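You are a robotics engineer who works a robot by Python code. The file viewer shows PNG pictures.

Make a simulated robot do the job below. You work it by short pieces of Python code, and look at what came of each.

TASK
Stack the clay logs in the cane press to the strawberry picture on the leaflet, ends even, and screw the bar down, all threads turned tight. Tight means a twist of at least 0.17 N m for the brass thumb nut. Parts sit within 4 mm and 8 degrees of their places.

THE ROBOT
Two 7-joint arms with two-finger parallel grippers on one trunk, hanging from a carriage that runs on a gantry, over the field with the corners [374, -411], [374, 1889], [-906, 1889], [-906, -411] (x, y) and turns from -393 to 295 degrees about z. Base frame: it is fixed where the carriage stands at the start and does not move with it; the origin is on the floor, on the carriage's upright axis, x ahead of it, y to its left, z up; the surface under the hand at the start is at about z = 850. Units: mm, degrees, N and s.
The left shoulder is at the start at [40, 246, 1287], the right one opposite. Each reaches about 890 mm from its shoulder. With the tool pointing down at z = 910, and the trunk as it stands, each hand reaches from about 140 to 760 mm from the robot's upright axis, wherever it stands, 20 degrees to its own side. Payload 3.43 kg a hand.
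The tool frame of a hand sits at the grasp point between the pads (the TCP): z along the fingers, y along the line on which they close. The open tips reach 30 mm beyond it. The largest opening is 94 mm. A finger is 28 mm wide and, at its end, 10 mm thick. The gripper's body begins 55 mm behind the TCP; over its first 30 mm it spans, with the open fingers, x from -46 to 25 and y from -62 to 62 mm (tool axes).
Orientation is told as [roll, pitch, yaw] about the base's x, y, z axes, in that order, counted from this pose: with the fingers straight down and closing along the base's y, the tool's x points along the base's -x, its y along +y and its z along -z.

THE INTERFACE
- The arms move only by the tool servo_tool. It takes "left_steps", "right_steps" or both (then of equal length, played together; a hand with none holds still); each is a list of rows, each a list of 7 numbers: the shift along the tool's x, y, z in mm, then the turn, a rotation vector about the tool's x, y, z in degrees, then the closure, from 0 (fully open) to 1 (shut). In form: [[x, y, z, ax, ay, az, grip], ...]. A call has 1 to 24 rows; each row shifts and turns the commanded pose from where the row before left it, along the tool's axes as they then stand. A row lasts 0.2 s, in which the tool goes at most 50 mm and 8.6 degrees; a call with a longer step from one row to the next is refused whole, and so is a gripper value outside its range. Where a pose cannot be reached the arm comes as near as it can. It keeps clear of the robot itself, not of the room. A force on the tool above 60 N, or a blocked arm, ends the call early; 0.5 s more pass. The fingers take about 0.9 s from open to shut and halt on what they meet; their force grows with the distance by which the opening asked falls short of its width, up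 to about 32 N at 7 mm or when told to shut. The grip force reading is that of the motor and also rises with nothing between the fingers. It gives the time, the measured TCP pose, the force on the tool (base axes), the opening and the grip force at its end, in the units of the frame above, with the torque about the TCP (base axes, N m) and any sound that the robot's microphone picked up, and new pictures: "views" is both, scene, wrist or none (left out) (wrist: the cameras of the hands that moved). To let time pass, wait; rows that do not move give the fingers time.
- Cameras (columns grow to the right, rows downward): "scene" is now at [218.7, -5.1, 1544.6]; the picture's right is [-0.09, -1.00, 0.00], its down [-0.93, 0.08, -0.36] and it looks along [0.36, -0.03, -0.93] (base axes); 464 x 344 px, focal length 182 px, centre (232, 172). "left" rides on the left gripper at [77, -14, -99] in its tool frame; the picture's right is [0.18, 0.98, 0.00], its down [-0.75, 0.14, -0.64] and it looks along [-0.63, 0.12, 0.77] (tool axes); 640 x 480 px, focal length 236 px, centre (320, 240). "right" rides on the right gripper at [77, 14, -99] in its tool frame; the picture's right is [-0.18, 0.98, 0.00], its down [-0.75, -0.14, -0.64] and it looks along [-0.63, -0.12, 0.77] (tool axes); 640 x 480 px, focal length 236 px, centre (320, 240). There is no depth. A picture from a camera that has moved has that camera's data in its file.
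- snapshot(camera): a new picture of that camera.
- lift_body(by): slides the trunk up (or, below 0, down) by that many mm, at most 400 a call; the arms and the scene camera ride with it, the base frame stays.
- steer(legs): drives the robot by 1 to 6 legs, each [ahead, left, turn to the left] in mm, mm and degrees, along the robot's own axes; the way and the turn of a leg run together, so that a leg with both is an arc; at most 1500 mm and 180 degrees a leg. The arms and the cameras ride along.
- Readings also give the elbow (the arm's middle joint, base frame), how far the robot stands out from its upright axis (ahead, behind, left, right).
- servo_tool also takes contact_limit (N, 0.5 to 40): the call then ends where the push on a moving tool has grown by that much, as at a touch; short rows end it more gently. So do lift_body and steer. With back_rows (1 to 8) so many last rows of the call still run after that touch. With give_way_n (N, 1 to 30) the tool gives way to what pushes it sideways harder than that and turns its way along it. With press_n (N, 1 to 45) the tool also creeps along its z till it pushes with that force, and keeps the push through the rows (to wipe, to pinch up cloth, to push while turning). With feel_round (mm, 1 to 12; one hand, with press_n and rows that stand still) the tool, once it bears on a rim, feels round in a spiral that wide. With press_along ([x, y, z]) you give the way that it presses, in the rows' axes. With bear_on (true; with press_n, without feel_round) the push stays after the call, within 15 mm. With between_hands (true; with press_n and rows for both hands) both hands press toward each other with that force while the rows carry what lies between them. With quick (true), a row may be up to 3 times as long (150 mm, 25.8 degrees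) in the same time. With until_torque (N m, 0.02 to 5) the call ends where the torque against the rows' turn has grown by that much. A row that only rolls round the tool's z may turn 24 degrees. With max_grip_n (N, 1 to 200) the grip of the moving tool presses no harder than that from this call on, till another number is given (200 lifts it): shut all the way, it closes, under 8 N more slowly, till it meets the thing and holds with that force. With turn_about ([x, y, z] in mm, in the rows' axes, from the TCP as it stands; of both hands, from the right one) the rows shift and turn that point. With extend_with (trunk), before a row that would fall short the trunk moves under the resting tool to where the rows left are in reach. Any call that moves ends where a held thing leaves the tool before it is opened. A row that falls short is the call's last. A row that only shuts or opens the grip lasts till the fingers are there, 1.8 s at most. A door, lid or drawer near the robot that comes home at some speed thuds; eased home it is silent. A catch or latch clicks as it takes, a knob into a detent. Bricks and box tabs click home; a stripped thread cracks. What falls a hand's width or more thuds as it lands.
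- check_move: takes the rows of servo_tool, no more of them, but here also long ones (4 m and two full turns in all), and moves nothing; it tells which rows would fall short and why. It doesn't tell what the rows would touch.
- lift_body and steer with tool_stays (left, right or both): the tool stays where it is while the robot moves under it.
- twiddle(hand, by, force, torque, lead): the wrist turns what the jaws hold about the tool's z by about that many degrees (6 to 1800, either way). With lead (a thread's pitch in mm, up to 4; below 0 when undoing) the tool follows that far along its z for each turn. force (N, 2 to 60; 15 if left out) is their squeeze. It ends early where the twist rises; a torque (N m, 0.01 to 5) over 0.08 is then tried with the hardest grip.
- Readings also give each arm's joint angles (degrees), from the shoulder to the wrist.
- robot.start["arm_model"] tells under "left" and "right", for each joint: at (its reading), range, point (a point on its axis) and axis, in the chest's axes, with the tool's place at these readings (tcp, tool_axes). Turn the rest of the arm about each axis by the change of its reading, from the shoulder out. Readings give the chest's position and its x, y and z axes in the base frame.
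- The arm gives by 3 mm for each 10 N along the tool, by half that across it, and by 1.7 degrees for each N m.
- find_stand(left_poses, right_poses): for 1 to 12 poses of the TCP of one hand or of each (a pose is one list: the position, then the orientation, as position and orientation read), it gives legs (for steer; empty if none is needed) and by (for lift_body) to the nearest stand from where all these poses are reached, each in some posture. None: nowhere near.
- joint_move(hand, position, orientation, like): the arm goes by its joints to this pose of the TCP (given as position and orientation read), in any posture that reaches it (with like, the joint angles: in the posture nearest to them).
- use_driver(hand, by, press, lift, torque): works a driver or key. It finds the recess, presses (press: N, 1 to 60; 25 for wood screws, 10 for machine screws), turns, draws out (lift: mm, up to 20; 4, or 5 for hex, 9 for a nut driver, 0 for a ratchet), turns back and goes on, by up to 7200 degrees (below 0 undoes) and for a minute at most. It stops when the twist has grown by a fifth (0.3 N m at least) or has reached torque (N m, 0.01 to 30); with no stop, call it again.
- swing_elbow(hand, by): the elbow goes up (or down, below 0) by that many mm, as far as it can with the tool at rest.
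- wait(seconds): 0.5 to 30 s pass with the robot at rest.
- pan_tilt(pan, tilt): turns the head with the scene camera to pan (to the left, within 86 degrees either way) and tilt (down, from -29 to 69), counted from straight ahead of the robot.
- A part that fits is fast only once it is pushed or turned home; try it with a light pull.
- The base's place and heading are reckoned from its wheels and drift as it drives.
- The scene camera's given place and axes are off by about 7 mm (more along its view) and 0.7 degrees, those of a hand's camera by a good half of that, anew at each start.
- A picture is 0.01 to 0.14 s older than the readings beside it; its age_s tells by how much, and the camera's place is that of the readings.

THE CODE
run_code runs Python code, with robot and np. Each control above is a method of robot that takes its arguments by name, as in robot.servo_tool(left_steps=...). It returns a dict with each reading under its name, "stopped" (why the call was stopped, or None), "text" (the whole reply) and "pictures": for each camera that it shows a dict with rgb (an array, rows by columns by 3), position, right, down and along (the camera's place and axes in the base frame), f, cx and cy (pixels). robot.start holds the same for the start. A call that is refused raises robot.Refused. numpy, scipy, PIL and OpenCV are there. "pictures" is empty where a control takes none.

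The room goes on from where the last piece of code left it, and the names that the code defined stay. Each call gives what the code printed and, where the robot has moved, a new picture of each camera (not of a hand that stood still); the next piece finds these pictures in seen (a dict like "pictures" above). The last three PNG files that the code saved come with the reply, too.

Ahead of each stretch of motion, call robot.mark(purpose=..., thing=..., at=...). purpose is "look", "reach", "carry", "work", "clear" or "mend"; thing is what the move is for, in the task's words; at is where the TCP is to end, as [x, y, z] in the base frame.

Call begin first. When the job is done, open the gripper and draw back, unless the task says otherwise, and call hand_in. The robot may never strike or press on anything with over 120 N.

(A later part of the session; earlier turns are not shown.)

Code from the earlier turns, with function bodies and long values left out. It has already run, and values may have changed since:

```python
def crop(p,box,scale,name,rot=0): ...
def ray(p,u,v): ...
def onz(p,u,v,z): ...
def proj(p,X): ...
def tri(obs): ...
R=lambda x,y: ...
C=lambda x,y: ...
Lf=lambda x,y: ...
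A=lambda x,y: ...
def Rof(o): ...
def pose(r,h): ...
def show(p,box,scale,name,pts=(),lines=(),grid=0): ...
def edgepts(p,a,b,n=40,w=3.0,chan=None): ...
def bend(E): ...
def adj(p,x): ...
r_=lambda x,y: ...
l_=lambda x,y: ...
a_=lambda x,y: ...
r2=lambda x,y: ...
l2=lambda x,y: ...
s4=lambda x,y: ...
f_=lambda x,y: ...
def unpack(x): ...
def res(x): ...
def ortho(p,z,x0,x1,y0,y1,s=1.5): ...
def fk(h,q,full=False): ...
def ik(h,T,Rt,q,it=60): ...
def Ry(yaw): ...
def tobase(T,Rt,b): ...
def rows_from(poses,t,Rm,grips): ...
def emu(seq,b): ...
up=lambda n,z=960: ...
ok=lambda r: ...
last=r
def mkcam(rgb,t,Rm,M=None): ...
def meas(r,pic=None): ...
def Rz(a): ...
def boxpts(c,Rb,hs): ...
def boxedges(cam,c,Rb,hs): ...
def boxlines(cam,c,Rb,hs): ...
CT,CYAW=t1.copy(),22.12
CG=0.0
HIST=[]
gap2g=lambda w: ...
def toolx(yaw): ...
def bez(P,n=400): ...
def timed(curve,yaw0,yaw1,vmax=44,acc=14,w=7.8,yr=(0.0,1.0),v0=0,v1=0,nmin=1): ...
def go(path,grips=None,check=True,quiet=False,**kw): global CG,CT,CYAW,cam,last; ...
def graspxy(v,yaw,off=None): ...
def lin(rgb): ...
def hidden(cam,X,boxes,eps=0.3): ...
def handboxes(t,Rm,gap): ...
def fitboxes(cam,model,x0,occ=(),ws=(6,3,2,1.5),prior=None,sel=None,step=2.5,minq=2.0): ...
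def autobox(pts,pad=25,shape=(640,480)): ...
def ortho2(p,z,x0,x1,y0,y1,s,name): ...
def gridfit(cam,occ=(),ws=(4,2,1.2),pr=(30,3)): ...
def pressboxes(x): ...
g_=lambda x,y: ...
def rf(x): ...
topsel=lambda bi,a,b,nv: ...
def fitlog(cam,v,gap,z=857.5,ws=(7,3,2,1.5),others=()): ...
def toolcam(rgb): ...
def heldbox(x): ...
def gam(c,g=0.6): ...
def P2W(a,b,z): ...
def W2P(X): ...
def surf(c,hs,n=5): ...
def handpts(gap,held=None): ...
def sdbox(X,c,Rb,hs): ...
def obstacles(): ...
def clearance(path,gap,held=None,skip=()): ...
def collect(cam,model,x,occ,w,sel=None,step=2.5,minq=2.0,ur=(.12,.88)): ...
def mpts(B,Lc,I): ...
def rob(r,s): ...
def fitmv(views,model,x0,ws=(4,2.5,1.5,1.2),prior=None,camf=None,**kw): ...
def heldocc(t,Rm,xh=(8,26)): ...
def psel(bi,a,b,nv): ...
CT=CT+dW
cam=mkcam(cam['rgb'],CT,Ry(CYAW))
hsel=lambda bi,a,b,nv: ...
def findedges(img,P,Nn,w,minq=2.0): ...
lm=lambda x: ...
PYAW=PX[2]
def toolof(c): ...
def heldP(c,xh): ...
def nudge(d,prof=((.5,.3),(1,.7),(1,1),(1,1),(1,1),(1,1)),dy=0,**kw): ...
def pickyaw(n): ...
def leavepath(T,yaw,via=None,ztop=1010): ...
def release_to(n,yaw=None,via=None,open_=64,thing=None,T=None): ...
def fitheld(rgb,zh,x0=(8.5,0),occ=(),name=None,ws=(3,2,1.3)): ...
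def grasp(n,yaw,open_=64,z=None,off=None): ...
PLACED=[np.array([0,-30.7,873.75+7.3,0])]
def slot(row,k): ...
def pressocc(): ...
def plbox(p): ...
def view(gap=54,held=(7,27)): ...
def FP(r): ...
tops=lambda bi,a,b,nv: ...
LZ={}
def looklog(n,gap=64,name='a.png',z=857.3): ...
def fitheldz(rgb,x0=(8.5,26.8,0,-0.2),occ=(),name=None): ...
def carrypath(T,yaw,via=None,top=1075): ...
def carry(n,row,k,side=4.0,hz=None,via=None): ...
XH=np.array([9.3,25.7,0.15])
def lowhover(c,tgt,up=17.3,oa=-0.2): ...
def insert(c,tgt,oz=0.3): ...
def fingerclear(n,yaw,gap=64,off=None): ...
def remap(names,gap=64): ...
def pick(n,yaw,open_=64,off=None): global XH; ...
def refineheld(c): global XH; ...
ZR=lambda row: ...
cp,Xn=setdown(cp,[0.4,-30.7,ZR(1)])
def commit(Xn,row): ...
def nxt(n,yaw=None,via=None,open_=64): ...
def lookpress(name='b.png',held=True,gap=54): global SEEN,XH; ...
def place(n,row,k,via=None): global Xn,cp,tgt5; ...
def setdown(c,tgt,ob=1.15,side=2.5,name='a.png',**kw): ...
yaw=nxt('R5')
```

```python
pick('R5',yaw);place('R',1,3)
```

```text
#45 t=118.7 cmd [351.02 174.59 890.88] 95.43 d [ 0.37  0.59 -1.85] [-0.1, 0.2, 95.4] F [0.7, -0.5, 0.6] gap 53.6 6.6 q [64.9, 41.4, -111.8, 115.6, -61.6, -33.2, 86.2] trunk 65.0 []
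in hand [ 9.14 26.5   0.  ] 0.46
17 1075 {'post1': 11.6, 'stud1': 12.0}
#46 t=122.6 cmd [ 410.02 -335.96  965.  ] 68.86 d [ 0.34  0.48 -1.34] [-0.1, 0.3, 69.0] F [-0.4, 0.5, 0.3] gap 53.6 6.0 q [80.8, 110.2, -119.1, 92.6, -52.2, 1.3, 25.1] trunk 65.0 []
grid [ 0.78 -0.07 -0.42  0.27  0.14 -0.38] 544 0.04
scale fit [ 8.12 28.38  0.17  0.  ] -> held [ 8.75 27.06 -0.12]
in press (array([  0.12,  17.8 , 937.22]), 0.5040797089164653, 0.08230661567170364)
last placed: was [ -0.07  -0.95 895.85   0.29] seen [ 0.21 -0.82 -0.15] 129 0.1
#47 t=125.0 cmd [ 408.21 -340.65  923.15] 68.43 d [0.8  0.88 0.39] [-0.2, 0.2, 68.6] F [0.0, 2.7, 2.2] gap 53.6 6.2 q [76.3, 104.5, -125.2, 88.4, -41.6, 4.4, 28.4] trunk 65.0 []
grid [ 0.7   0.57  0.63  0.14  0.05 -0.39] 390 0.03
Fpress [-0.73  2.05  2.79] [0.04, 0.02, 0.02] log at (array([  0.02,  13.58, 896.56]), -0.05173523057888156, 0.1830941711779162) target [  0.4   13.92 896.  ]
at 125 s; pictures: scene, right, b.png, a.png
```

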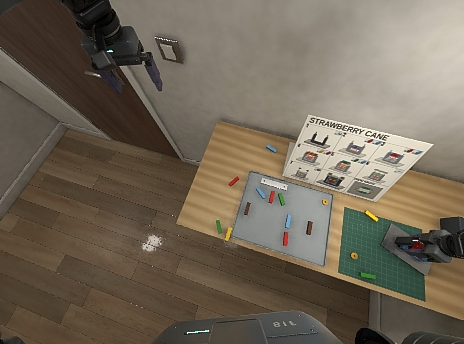

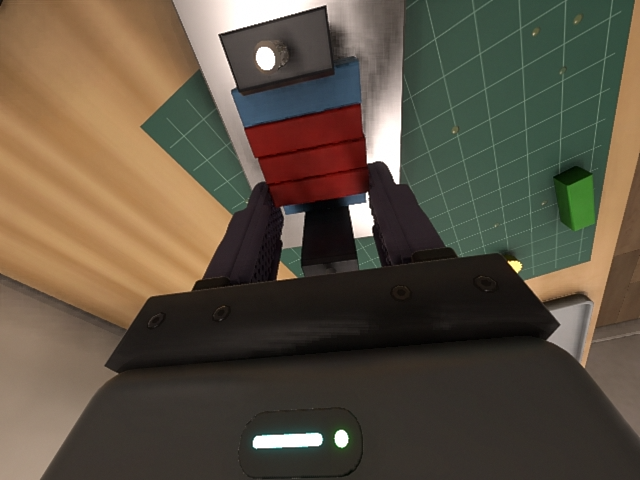

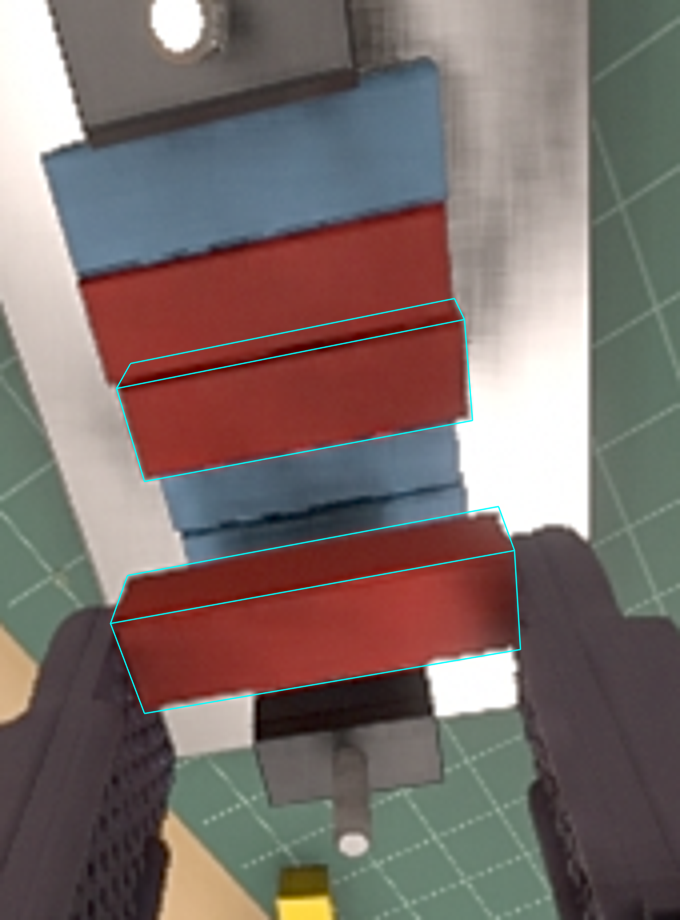

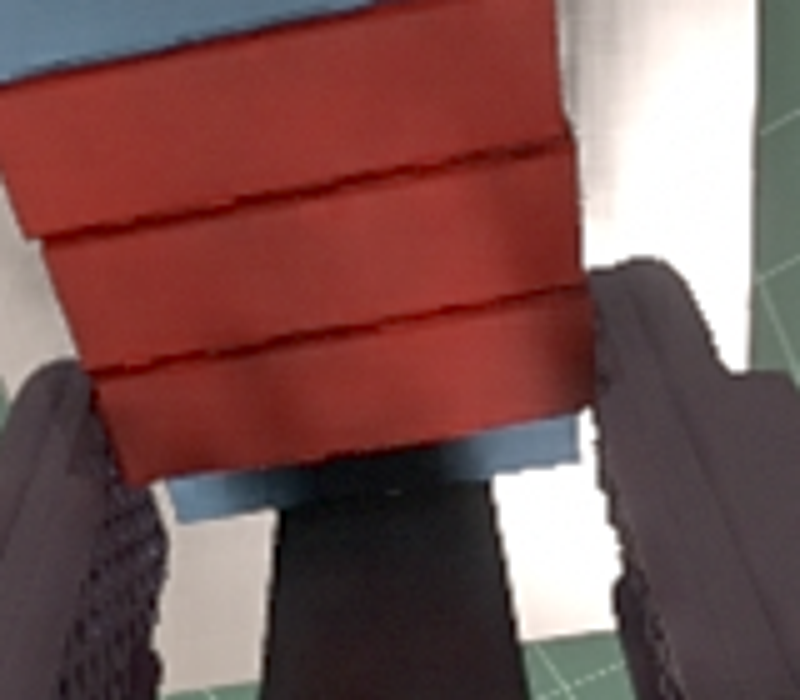

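```python
commit(Xn,1);PLACED[-1][1]=13.8
yaw=nxt('B5',open_=61.5);remap(['R4'],61.5);print(fingerclear('B5',yaw,61.5))
```

```text
16 {'post1': 10.5, 'stud1': 11.8}
#49 t=129.5 cmd [361.07 128.61 932.5 ] 90.19 d [ 0.07  0.17 -1.5 ] [0.1, 0.2, 90.1] F [0.8, -0.5, 0.3] gap 62.0 0.1 q [68.7, 52.1, -110.9, 124.1, -64.5, -31.3, 89.5] trunk 65.0 []
B5 map [361.1  119.61   0.19 862.  ] seen [361.38 120.56   0.25 861.47] 197 0.28
finger room {'R4': 5.3}
R4 [287.98 115.56   6.55] [288.81 116.39   6.44] 142 0.22
{'R4': 4.4}
at 129 s; pictures: scene, right, a.png
```

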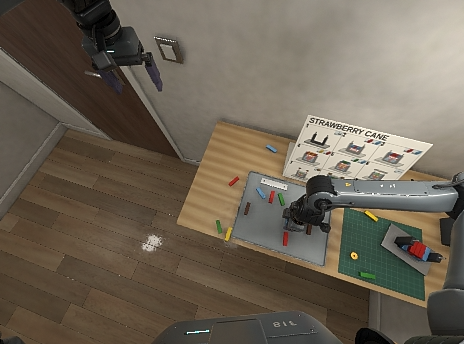

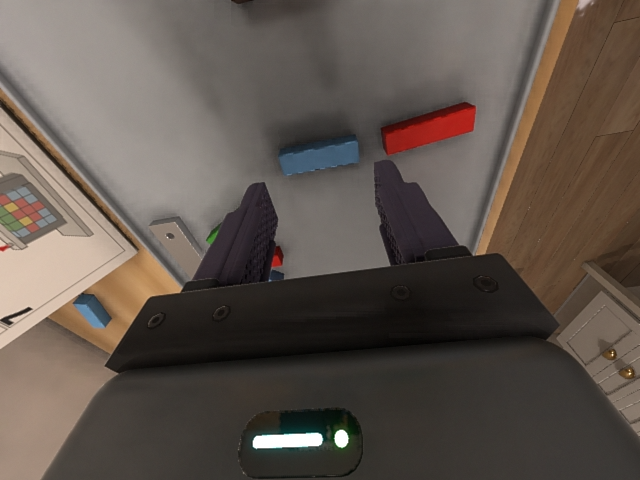

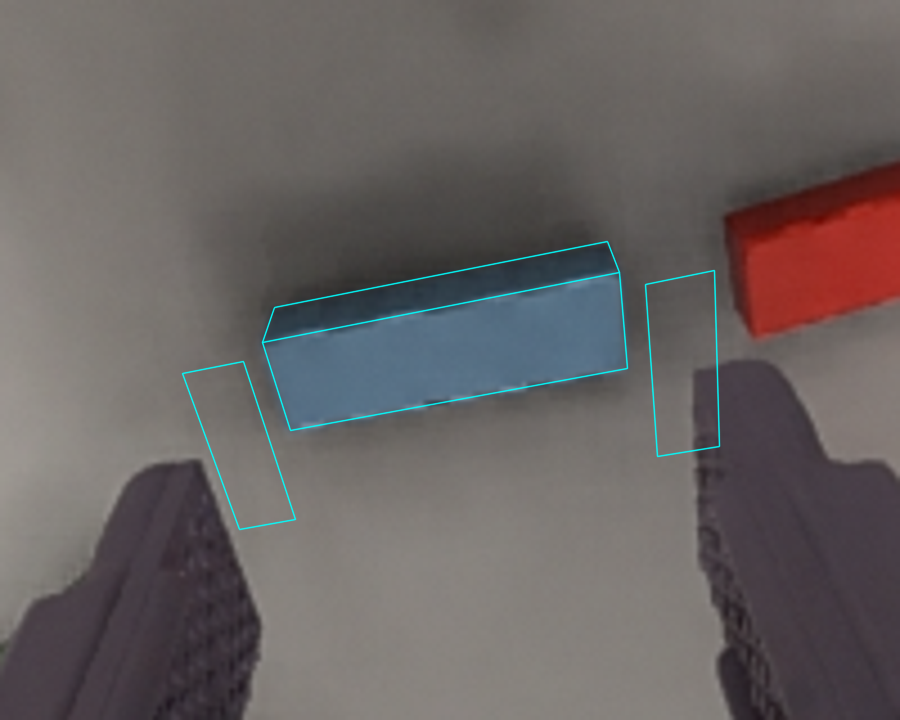

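```python
LZ['B5']=862.2
pick('B5',yaw,61.5);place('B',1,4)
```

```text
#50 t=132.0 cmd [361.34 129.56 889.4 ] 90.25 d [ 1.11  0.13 -1.4 ] [0.1, 0.2, 90.1] F [0.2, 0.6, 0.2] gap 53.7 8.5 q [64.9, 49.7, -113.5, 117.4, -57.2, -33.0, 83.4] trunk 65.0 []
in hand [ 9.59 26.5   0.  ] 0.54
16 1075 {'post1': 8.0, 'stud1': 7.0}
#51 t=135.7 cmd [ 413.37 -327.3   975.  ] 68.86 d [-0.07 -0.51 -0.81] [0.2, -0.1, 69.0] F [-0.1, -0.3, -0.2] gap 53.5 8.9 q [80.5, 110.8, -116.6, 94.1, -54.5, 1.1, 26.0] trunk 65.0 []
grid [ 0.88 -1.64 -0.58 -0.04  0.33 -0.13] 595 0.04
scale fit [ 9.05 27.14 -0.06 -0.11] -> held [ 9.35 26.45 -0.36]
in press (array([  0.35,  25.82, 948.02]), 0.6734734110651358, -0.15240554308002077)
last placed: was [  0.02  13.8  895.85  -0.05] seen [ 0.19 14.12 -0.03] 122 0.19
#52 t=137.2 cmd [ 414.59 -323.71  940.28] 68.19 d [-0.36 -0.89 -1.04] [0.1, 0.0, 68.5] F [0.2, -0.2, 0.4] gap 53.5 8.8 q [80.1, 106.4, -123.6, 91.3, -47.0, 2.0, 28.5] trunk 65.0 []
grid [ 0.49 -1.6  -0.66 -0.    0.42 -0.23] 516 0.04
Fpress [ 0.26 -0.11  0.4 ] log at (array([ -0.47,  29.47, 913.18]), 0.1433504591590017, -0.16472590944505583) target [  0.4   29.71 896.  ]
at 137 s; pictures: scene, right, b.png, a.png
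```

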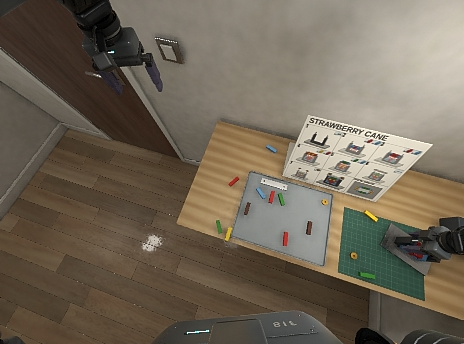

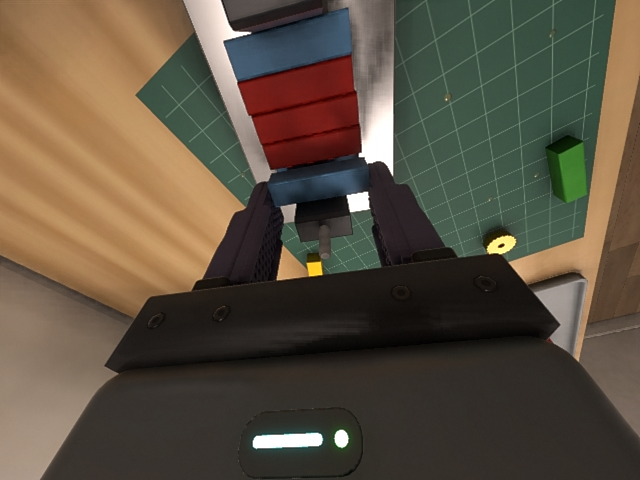

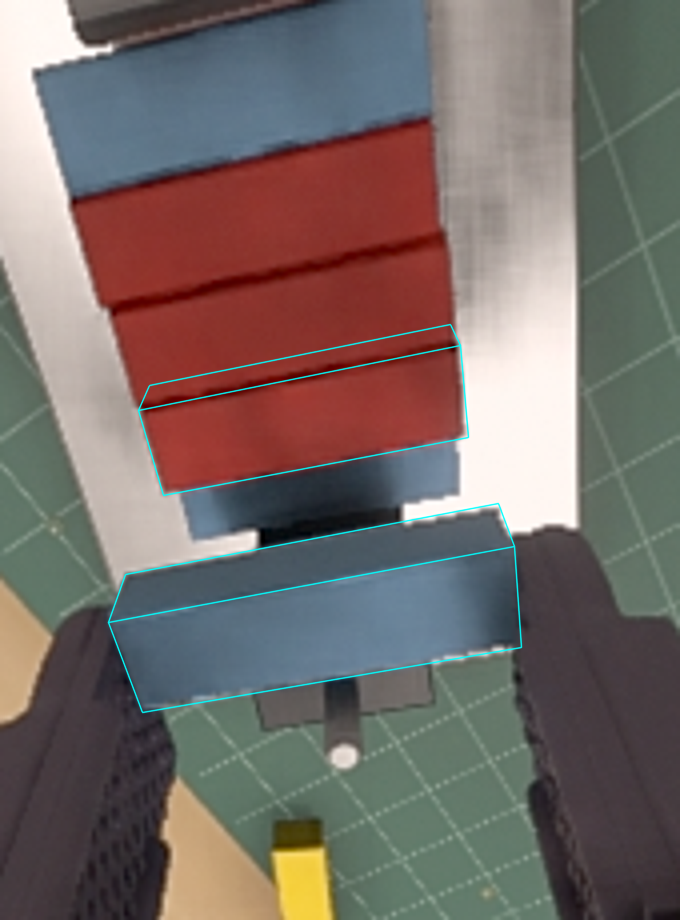

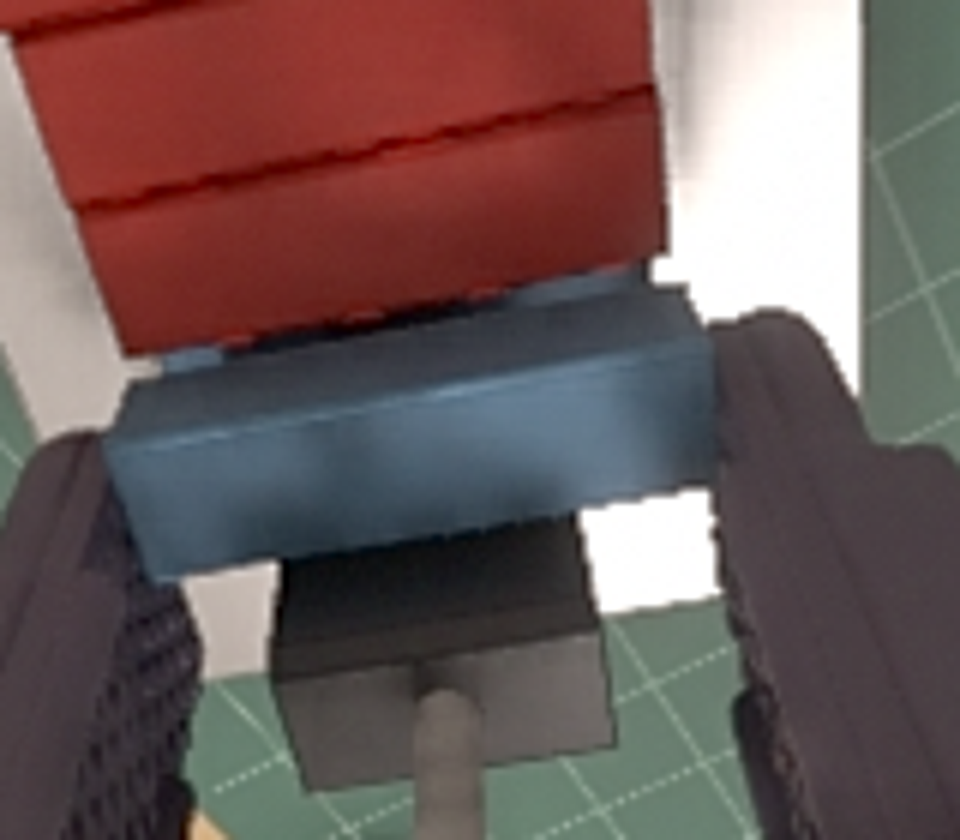

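```python
cp,Xn=insert(cp,[0.3,29.6,ZR(1)],oz=0.5)
```

```text
#53 t=139.7 cmd [ 415.36 -323.86  922.6 ] 68.04 d [ 0.1   0.15 -1.05] [0.0, 0.0, 68.0] F [0.3, 0.9, 0.3] gap 53.5 8.6 q [79.7, 103.7, -127.2, 89.4, -42.9, 3.0, 30.3] trunk 65.0 []
grid [ 0.49 -0.96  0.23 -0.02  0.15  0.  ] 437 0.04
Fpress [ 0.   -0.43 -0.11] log at (array([  0.54,  30.13, 896.4 ]), -0.3546447915138134, -0.11104910208696471) target [0.3, 29.6, 896.0]
at 140 s; pictures: scene, right, a.png
```

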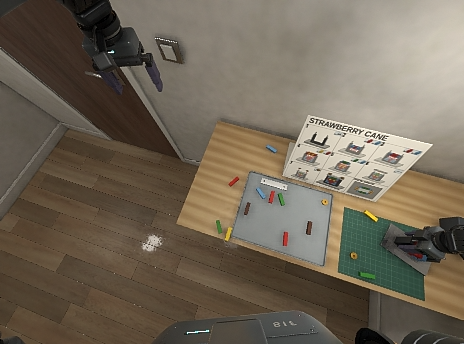

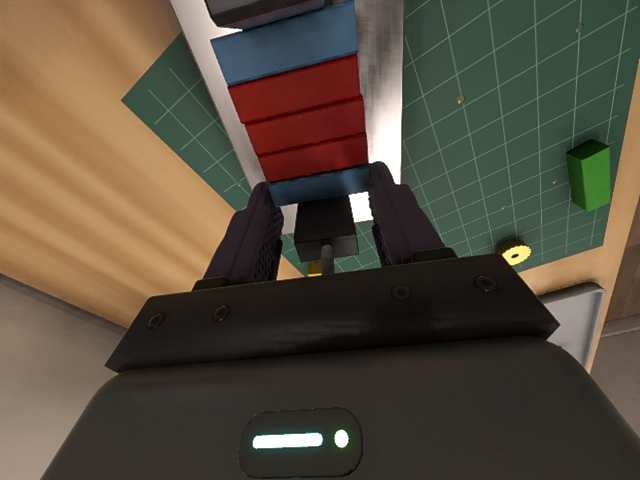

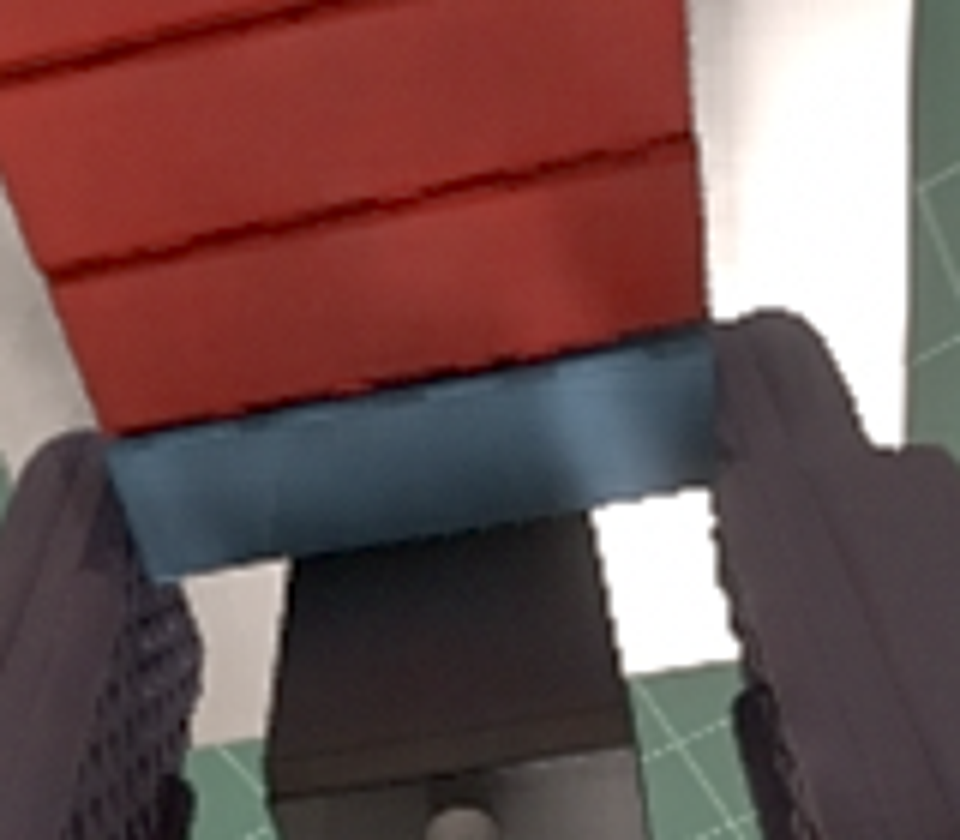

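```python
commit(Xn,1);STACKZ=903.4
yaw=nxt('R4')
```

```text
16 {'post1': 10.4, 'stud1': 12.1}
#55 t=144.1 cmd [287.8  125.33 932.5 ] 96.44 d [-0.06  0.27 -1.09] [-0.2, 0.1, 96.7] F [-1.2, 0.1, 0.7] gap 63.6 0.1 q [65.6, 48.0, -115.5, 132.3, -66.0, -40.9, 94.6] trunk 65.0 []
R4 map [288.81 116.39   6.44 862.  ] seen [289.4  115.74   5.88 862.65] 199 0.21
finger room {}
at 144 s; pictures: scene, right, a.png
```

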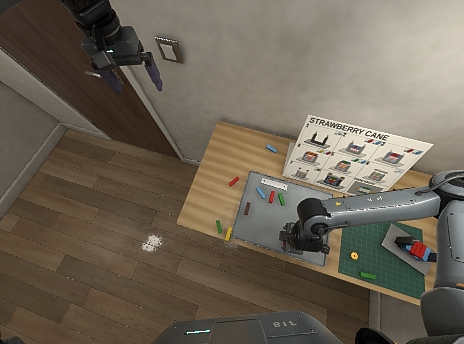

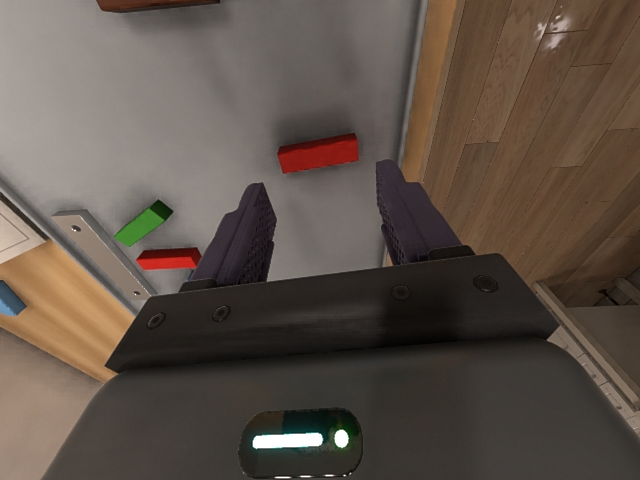

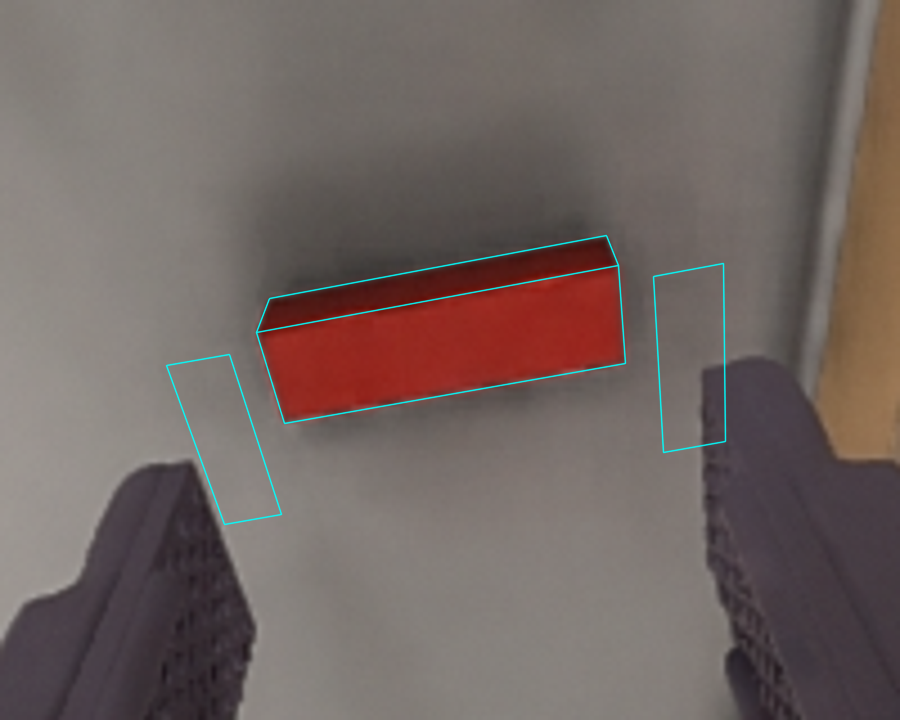

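```python
pick('R4',yaw);place('R',2,0)
```

```text
#56 t=146.6 cmd [288.48 124.69 889.85] 95.88 d [ 1.01 -1.49 -0.47] [-0.1, 0.2, 95.7] F [-0.5, 0.1, -0.1] gap 53.4 6.5 q [61.0, 47.5, -117.3, 125.1, -57.1, -42.9, 85.8] trunk 65.0 []
in hand [ 8.72 26.5   0.  ] 0.31
17 1075 {'post-1': 14.3, 'stud-1': 12.9, 'stud1': 39.0}
#57 t=149.3 cmd [ 395.27 -374.11  980.  ] 68.86 d [-82.61 386.73  18.68] [-0.1, -0.1, 88.4] F [0.7, 0.0, -0.2] gap 53.5 6.7 q [31.2, 82.5, -68.9, 144.2, -71.4, -33.9, 78.4] trunk 65.0 []
grid [0. 0. 0. 0. 0. 0.] 0 0.0
scale fit [ 8.06 27.69 -0.43 -0.13] -> held [ 8.47 26.72 -0.7 ]
in press (array([ -0.4 , -22.5 , 953.28]), 0.7048240600131973, -9.245686650618619e-15)
numpy/_core/fromnumeric.py:3860: RuntimeWarning: Mean of empty slice.
  return _methods._mean(a, axis=axis, dtype=dtype,
numpy/_core/_methods.py:144: RuntimeWarning: invalid value encountered in scalar divide
  ret = ret.dtype.type(ret / rcount)
last placed: was [  0.54  30.13 895.85  -0.35] seen [ 0.54 30.13 -0.35] 0 nan
#58 t=151.8 cmd [ 391.9  -382.83  937.39] 68.58 d [-79.08 386.96  19.04] [-0.1, -0.1, 87.8] F [0.5, 0.2, -0.7] gap 53.5 6.6 q [25.9, 82.1, -72.1, 137.5, -60.3, -37.7, 68.0] trunk 65.0 []
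grid [0. 0. 0. 0. 0. 0.] 0 0.0
Fpress [ 0.17 -0.06 -0.26] [0.01, 0.02, 0.06] log at (array([ -0.44, -31.85, 910.67]), 9.39784918585767e-16, -1.0084261980657346e-14) target [  0.4 -30.7 910.8]
at 152 s; pictures: scene, right, b.png, a.png
```

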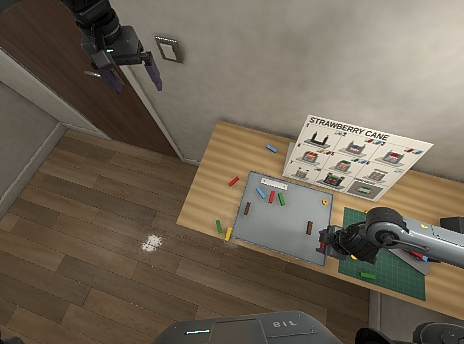

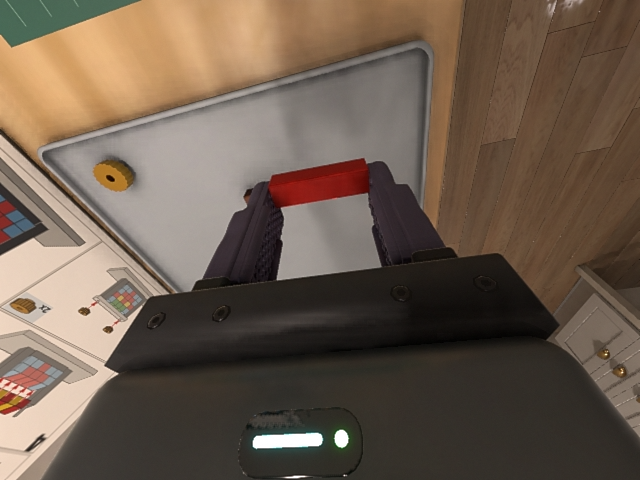

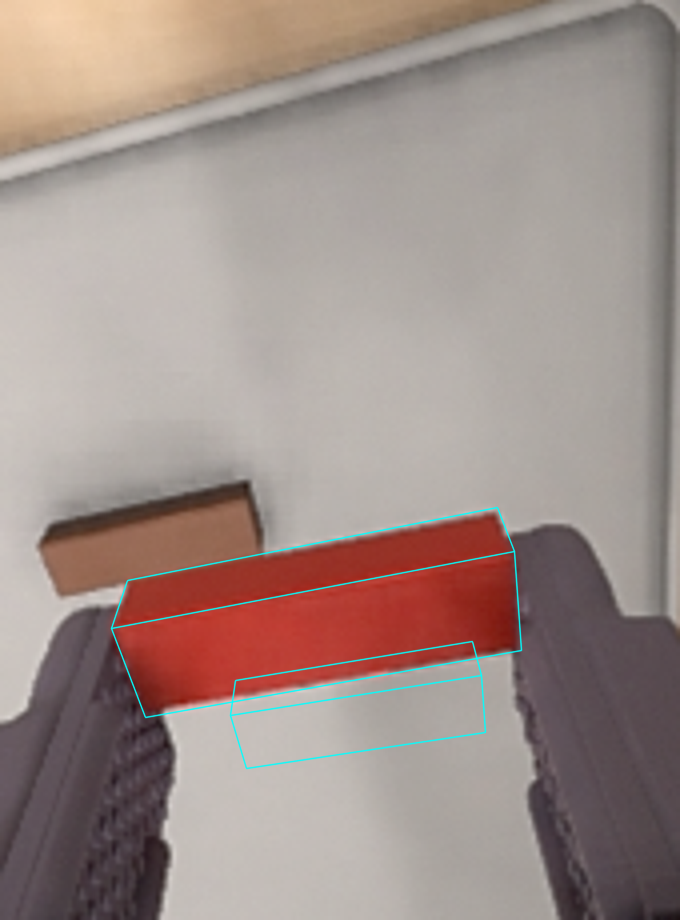

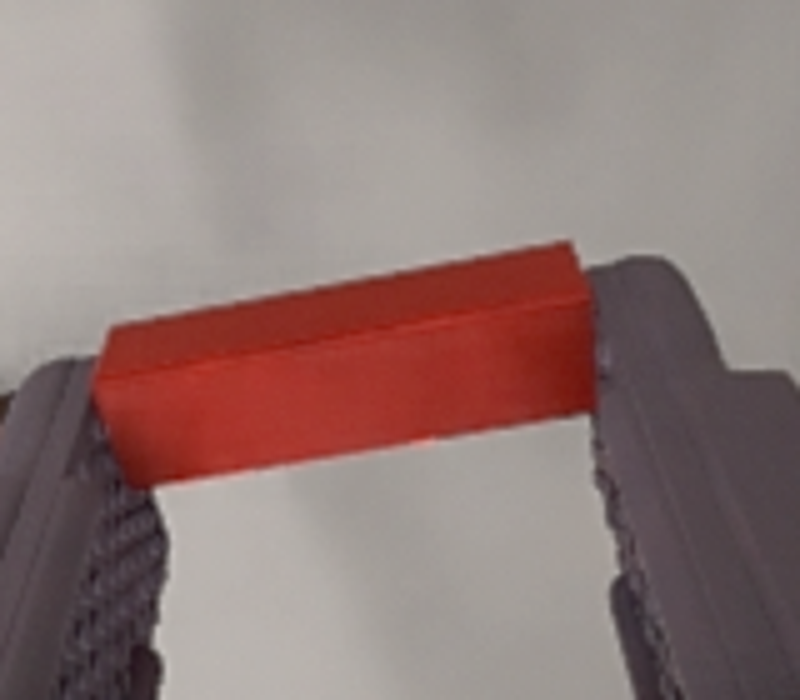

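```python
print([l for l in HIST[57]['r']['text'].split('\n') if not l.startswith('left')])
print([l for l in HIST[58]['r']['text'].split('\n') if not l.startswith('left')][:4])
DTYP=np.array([0.5,0.5,-1.3])
def go(path,grips=None,check=True,quiet=False,**kw):
    global CT,CYAW,CG,last,cam
    if grips is None: grips=CG
    if np.isscalar(grips): grips=[grips]*len(path)
    rows=rows_from([(np.array(T,float),Ry(y)) for T,y in path],CT,Ry(CYAW),grips)
    assert len(rows)<=24,len(rows)
    if check:
        c=robot.check_move(right_steps=rows)
        if not ok(c): raise RuntimeError(c['text'])
    r=robot.servo_tool(right_steps=rows,views='wrist',**kw);last=r
    pic=r['pictures'].get('right');tm,Rm=meas(r,pic)
    CG=grips[-1];Te,ye=np.array(path[-1][0],float),float(path[-1][1])
    dy=(r['right_orientation'][2]-ye+180)%360-180
    short=np.linalg.norm(tm-DTYP-Te)>6 or abs(dy)>2
    if r['stopped'] or short: CT=tm-DTYP;CYAW=ye+dy
    else: CT,CYAW=Te,ye
    pic=robot.snapshot(camera='right')['pictures']['right']
    HIST.append(dict(CT=CT.copy(),yaw=CYAW,r={k:v for k,v in r.items() if k!='pictures'},pic=pic,tm=tm))
    cam=mkcam(pic['rgb'],CT,Ry(CYAW))
    if not quiet: print('#%d t=%.1f cmd'%(len(HIST)-1,r['clock']),CT,round(CYAW,2),'d',tm-CT,r['right_orientation'],'F',r['right_ft_force'],'gap',r['right_finger_gap'],r['right_finger_force'],'q',r['right_joint angles'],'trunk',r['trunk travel left (down, up)'][1], [ (k,r[k]) for k in r if 'sound' in k or 'hear' in k])
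    if r['stopped'] or short:
        print('STOPPED/SHORT',r['stopped'],[l for l in r['text'].split('\n') if not l.startswith('left')])
        if short and not r['stopped']: raise RuntimeError('fell short')
    return r
CT=(HIST[58]['tm']+HIST[57]['tm']+Rz(19.5)@(HIST[58]['CT']-HIST[57]['CT']))/2-DTYP;CYAW=87.95;print(CT)
```

```text
['clock: 149.3', 'right_position: [312.7, 13.5, 998.0]', 'right_orientation: [-0.1, -0.1, 88.4]', 'right_ft_force: [0.7, 0.0, -0.2]', 'right_moment: [0.01, 0.0, 0.0]', 'right_finger_gap: 53.5', 'right_finger_force: 6.7', 'right_joint angles: [31.2, 82.5, -68.9, 144.2, -71.4, -33.9, 78.4]', 'right_elbow: [317.3, -263.0, 1342.8]', 'right hand out of reach, approached as far as the arm can: row 6 (row 6: joint 4 at its end (1 is at the shoulder); short by 21.0 mm and 1.0 degrees)', "right joints allow a turn about the tool's z of: [90.0, -250.0]", 'trunk travel left (down, up): [-716.0, 65.0]', 'robot x, y, heading: [15.8, 237.3, 22.2]', 'stands out: [661.0, 94.0, 389.0, 648.0]', 'chest position: [18.0, 238.0, 1401.4]', 'chest axes: [[0.9261, 0.3772, 0.0001], [-0.3772, 0.9261, 0.0], [-0.0001, 0.0, 1.0]]', 'head pan, tilt: [-4.9, 68.8]']
['clock: 151.8', 'right_position: [313.0, 5.5, 956.3]', 'right_orientation: [-0.1, -0.1, 87.8]', 'right_ft_force: [0.5, 0.2, -0.7]']
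[312.1    3.2  957.55]
at 152 s; pictures: none, as the robot has not moved
```

```python
SH=np.array([146.5,25.3,1403.])
def shd(path): return round(min(np.linalg.norm(T+[0,0,190]-SH) for T,y in path))
s=slot(2,0);T=P2W(-.4,s[1]+8+XH[0],980)
path=timed(bez([CT,CT+[45,-60,10],[400,-220,1050],np.r_[T[:2],1070],np.r_[T[:2],1030],T]),CYAW,PYAW+90,yr=(.05,.8))
cl=clearance(path,54,([XH[0],0,XH[1]],[7.3,27,7.3]));print(len(path),cl,shd(path));assert min(cl.values())>6
robot.mark(purpose='mend',thing='red clay log',at=P2W(0,s[1]+XH[0],s[2]+XH[1]).tolist())
r=go(path)
def view(gap=54,held=(7,27)):
    o=handboxes(CT,Ry(CYAW),gap)+(heldocc(CT,Ry(CYAW),held) if held is not None else [])
    x,c,inf=gridfit(cam,o,ws=(5,4,2,1.2));print('grid',x,inf['n'],round(inf['med'],2));HIST[-1]['grid']=(x,c,inf)
    assert inf['n']>120 and inf['med']<0.15,'grid not found'
    return c,o
cp=lookpress()
```

```text
14 {'post-1': 14.1, 'stud-1': 13.0} 307
#59 t=155.1 cmd [ 395.18 -374.34  980.  ] 68.86 d [ 0.1  -0.63 -1.63] [0.1, 0.1, 68.8] F [1.2, 0.1, 0.2] gap 53.5 6.3 q [22.9, 109.4, -87.4, 92.3, -26.6, 15.7, 36.6] trunk 65.0 []
grid [ 0.2  -0.89 -1.36  0.12  0.16 -0.04] 494 0.04
scale fit [ 7.79 28.27  0.02 -0.02] -> held [ 8.29 27.01 -0.61]
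in press (array([ -0.29, -23.51, 951.5 ]), 0.7493407535779055, -0.11797050601930537)
last placed: was [  0.54  30.13 895.85  -0.35] seen [ 0.79 30.   -0.96] 85 0.1
at 155 s; pictures: scene, right, b.png
```

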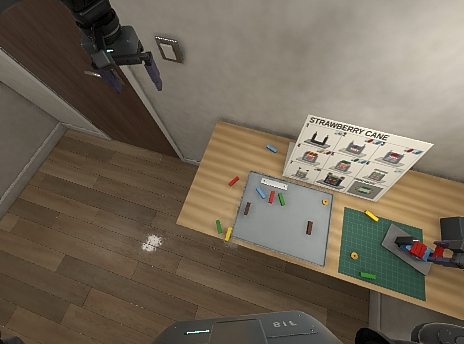

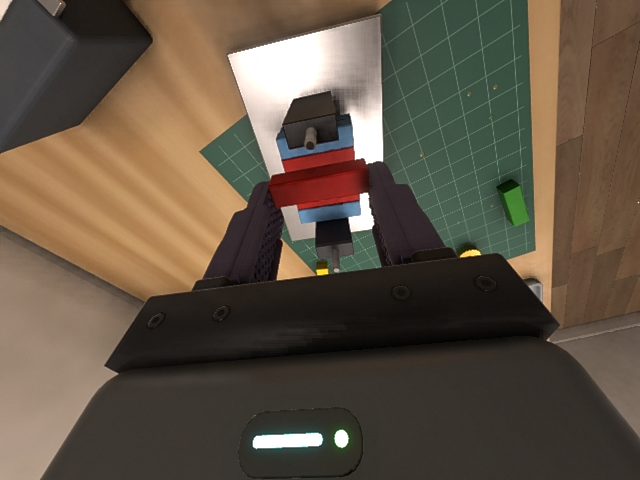

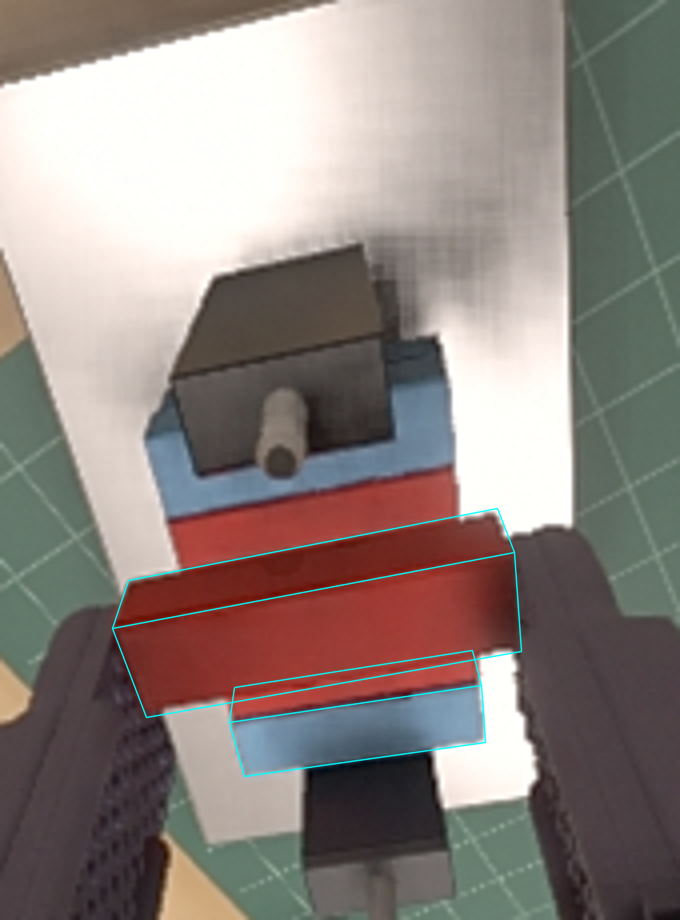

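```python
robot.mark(purpose='carry',thing='red clay log',at=P2W(0,s[1]+XH[0],s[2]+XH[1]).tolist())
cp,Xn=setdown(cp,[0.5,-30.7,ZR(2)])
```

```text
#60 t=157.6 cmd [ 392.26 -382.16  938.13] 68.48 d [ 0.68  0.81 -0.61] [0.0, -0.1, 68.5] F [0.8, 1.3, 2.8] gap 53.5 6.8 q [22.1, 103.6, -90.8, 86.7, -22.2, 15.6, 37.3] trunk 65.0 []
grid [ 0.01 -0.12  0.33  0.03 -0.   -0.07] 346 0.02
Fpress [0.29 1.4  2.63] [-0.02, -0.02, 0.02] log at (array([ -0.27, -31.08, 911.42]), -0.0796782477972272, 0.04450038111096154) target [  0.5 -30.7 910.8]
at 158 s; pictures: scene, right, a.png
```

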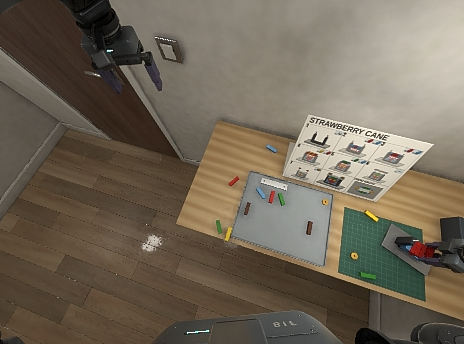

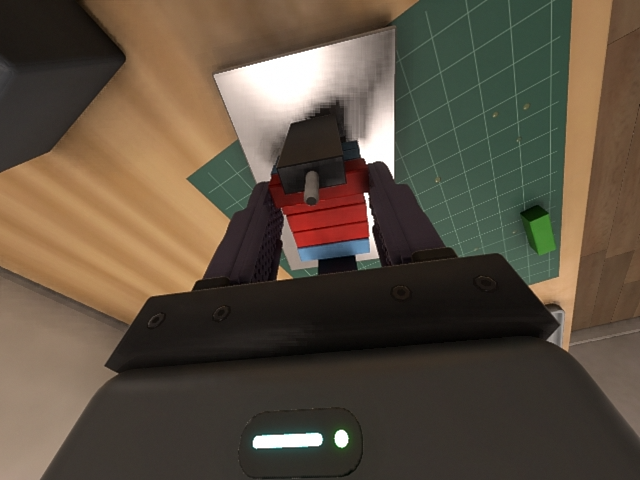

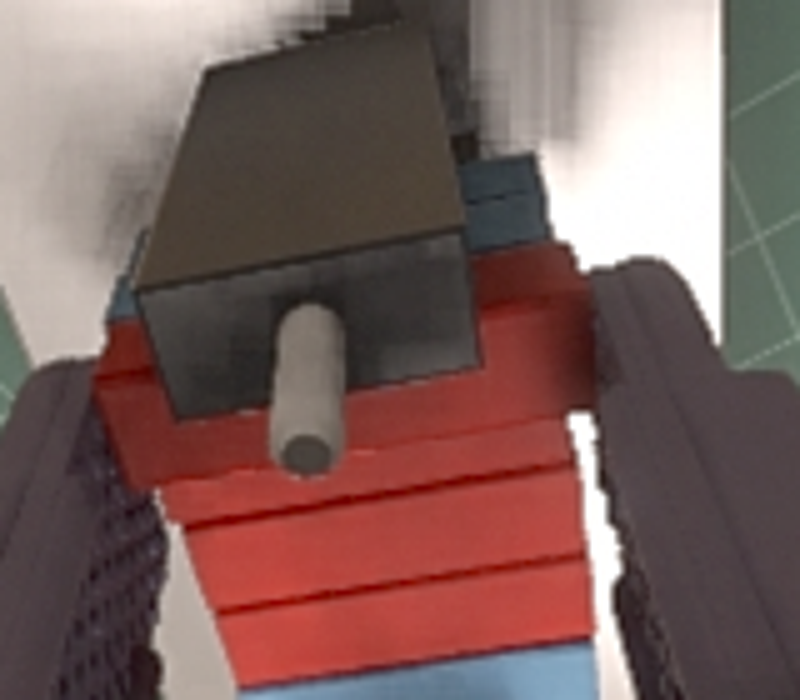

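```python
def setdown(c,tgt,ob=1.15,side=2.5,name='a.png',**kw):
    X,a,_=heldP(c,XH*[1,1,.4]);tgt=np.array(tgt,float);e=tgt+[0,-ob,0]-X
    e[0]=0.6*(tgt[0]-0.35-W2P(CT)[0])+0.4*(e[0]-0.1);e[2]=0.6*(tgt[2]+XH[1]+0.2-CT[2])+0.4*(e[2]-0.9);h=-e[2]
    cur=bez([[0,0,0],e+[0,side+ob,max(h*.45,6)],e+[0,side+ob,1.8],e+[0,side*.5+ob,1.6]])
    p1=timed(cur,CYAW,CYAW-a,vmax=16,acc=5,yr=(0,.6),v1=1.5)
    pts=[p for p,y in p1]+[e+[0,ob*.7,1.5],e+[0,0,1.3],e+[0,0,.5],e,e,e]
    ys=[y for p,y in p1]+[CYAW-a]*6
    r=go([(CT+Rz(PYAW)@p,y) for p,y in zip(pts,ys)],**kw)
    c2,o=view(54,XH[:2]);Xn=heldP(c2,XH*[1,1,.4]);print('Fpress',FP(r),r['right_moment'],'log at',Xn,'target',tgt)
    show(gam(c2,.7),(250,110,410,250),5,name)
    return c2,Xn
def commit(Xn,row):
    X=Xn[0];dz=X[2]-ZR(row) if FP(last)[2]>0.8 else 0
    PLACED.append(np.array([X[0],X[1]+0.45*dz,ZR(row)-.15,Xn[1]*.5]))
commit(Xn,2)
yaw=nxt('Y1')
```

```text
21 {'post-1': 16.6, 'stud-1': 28.9, 'post1': 38.3, 'stud1': 24.5}
#62 t=162.9 cmd [ 481.54 -210.35  927.8 ] 153.6 d [ 0.6  -0.24 -1.14] [-0.1, 0.0, 153.4] F [0.6, 0.7, -0.7] gap 63.5 0.0 q [14.5, 92.2, -59.2, 96.5, -45.3, -2.3, -37.1] trunk 65.0 []
Y1 map [ 489.6  -214.35   63.6   857.3 ] seen [ 489.99 -214.25   63.53  858.2 ] 198 0.11
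finger room {}
at 163 s; pictures: scene, right, a.png
```

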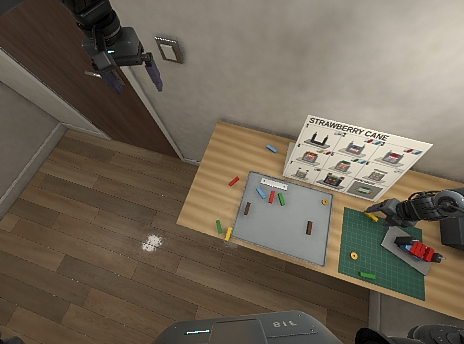

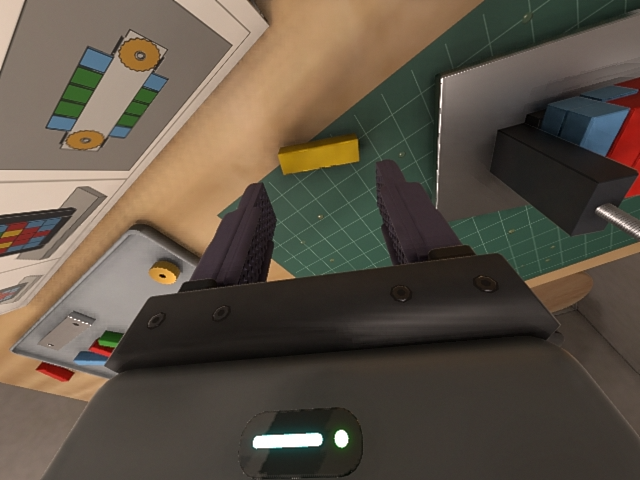

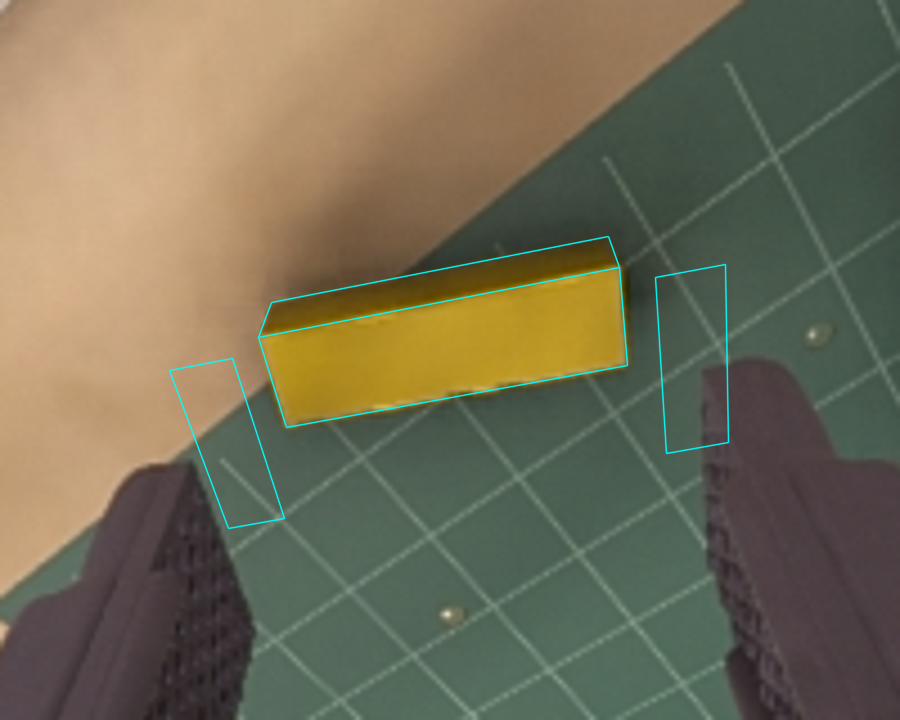

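```python
LZ['Y1']=857.7
pick('Y1',yaw);place('Y',2,1)
```

```text
#63 t=165.4 cmd [ 481.93 -210.23  884.9 ] 153.53 d [ 0.66 -0.77 -2.1 ] [0.0, 0.0, 153.3] F [0.3, 0.6, 0.7] gap 53.5 6.7 q [13.3, 86.1, -60.0, 90.1, -43.4, -3.8, -40.1] trunk 65.0 []
in hand [ 8.82 26.5   0.  ] 0.37
20 1075 {'post-1': 19.2, 'stud-1': 23.8, 'post1': 30.4, 'stud1': 38.0, 'stack': 33.4}
#64 t=169.8 cmd [ 399.21 -363.92  970.65] 68.86 d [-1.25  0.08 -0.84] [-0.1, 0.0, 69.0] F [-0.3, 0.0, -0.1] gap 53.5 6.4 q [24.0, 107.9, -87.8, 92.7, -26.9, 13.8, 37.0] trunk 65.0 []
grid [-0.56 -0.7  -0.57  0.06  0.11 -0.27] 503 0.04
scale fit [ 8.27 26.99 -0.19 -0.14] -> held [ 8.54 26.37 -0.48]
in press (array([ -0.8 , -12.6 , 943.64]), 0.7589502989692808, 0.07598140219712517)
last placed: was [ -0.27 -30.8  910.65  -0.04] seen [ -0.16 -30.85  -0.03] 131 0.13
#65 t=172.0 cmd [ 398.22 -368.44  937.19] 68.39 d [ 0.18  1.03 -0.29] [0.0, 0.0, 68.7] F [0.8, 2.0, 2.3] gap 53.5 6.4 q [23.2, 103.1, -90.1, 88.3, -23.7, 13.5, 37.6] trunk 65.0 []
grid [-0.12  0.32  0.36  0.01  0.07 -0.36] 374 0.02
Fpress [0.78 1.6  2.08] [0.0, 0.01, 0.03] log at (array([  0.05, -15.99, 911.17]), 0.0360366752800444, 0.17871936713075082) target [  0.4  -16.03 910.8 ]
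at 172 s; pictures: scene, right, b.png, a.png
```

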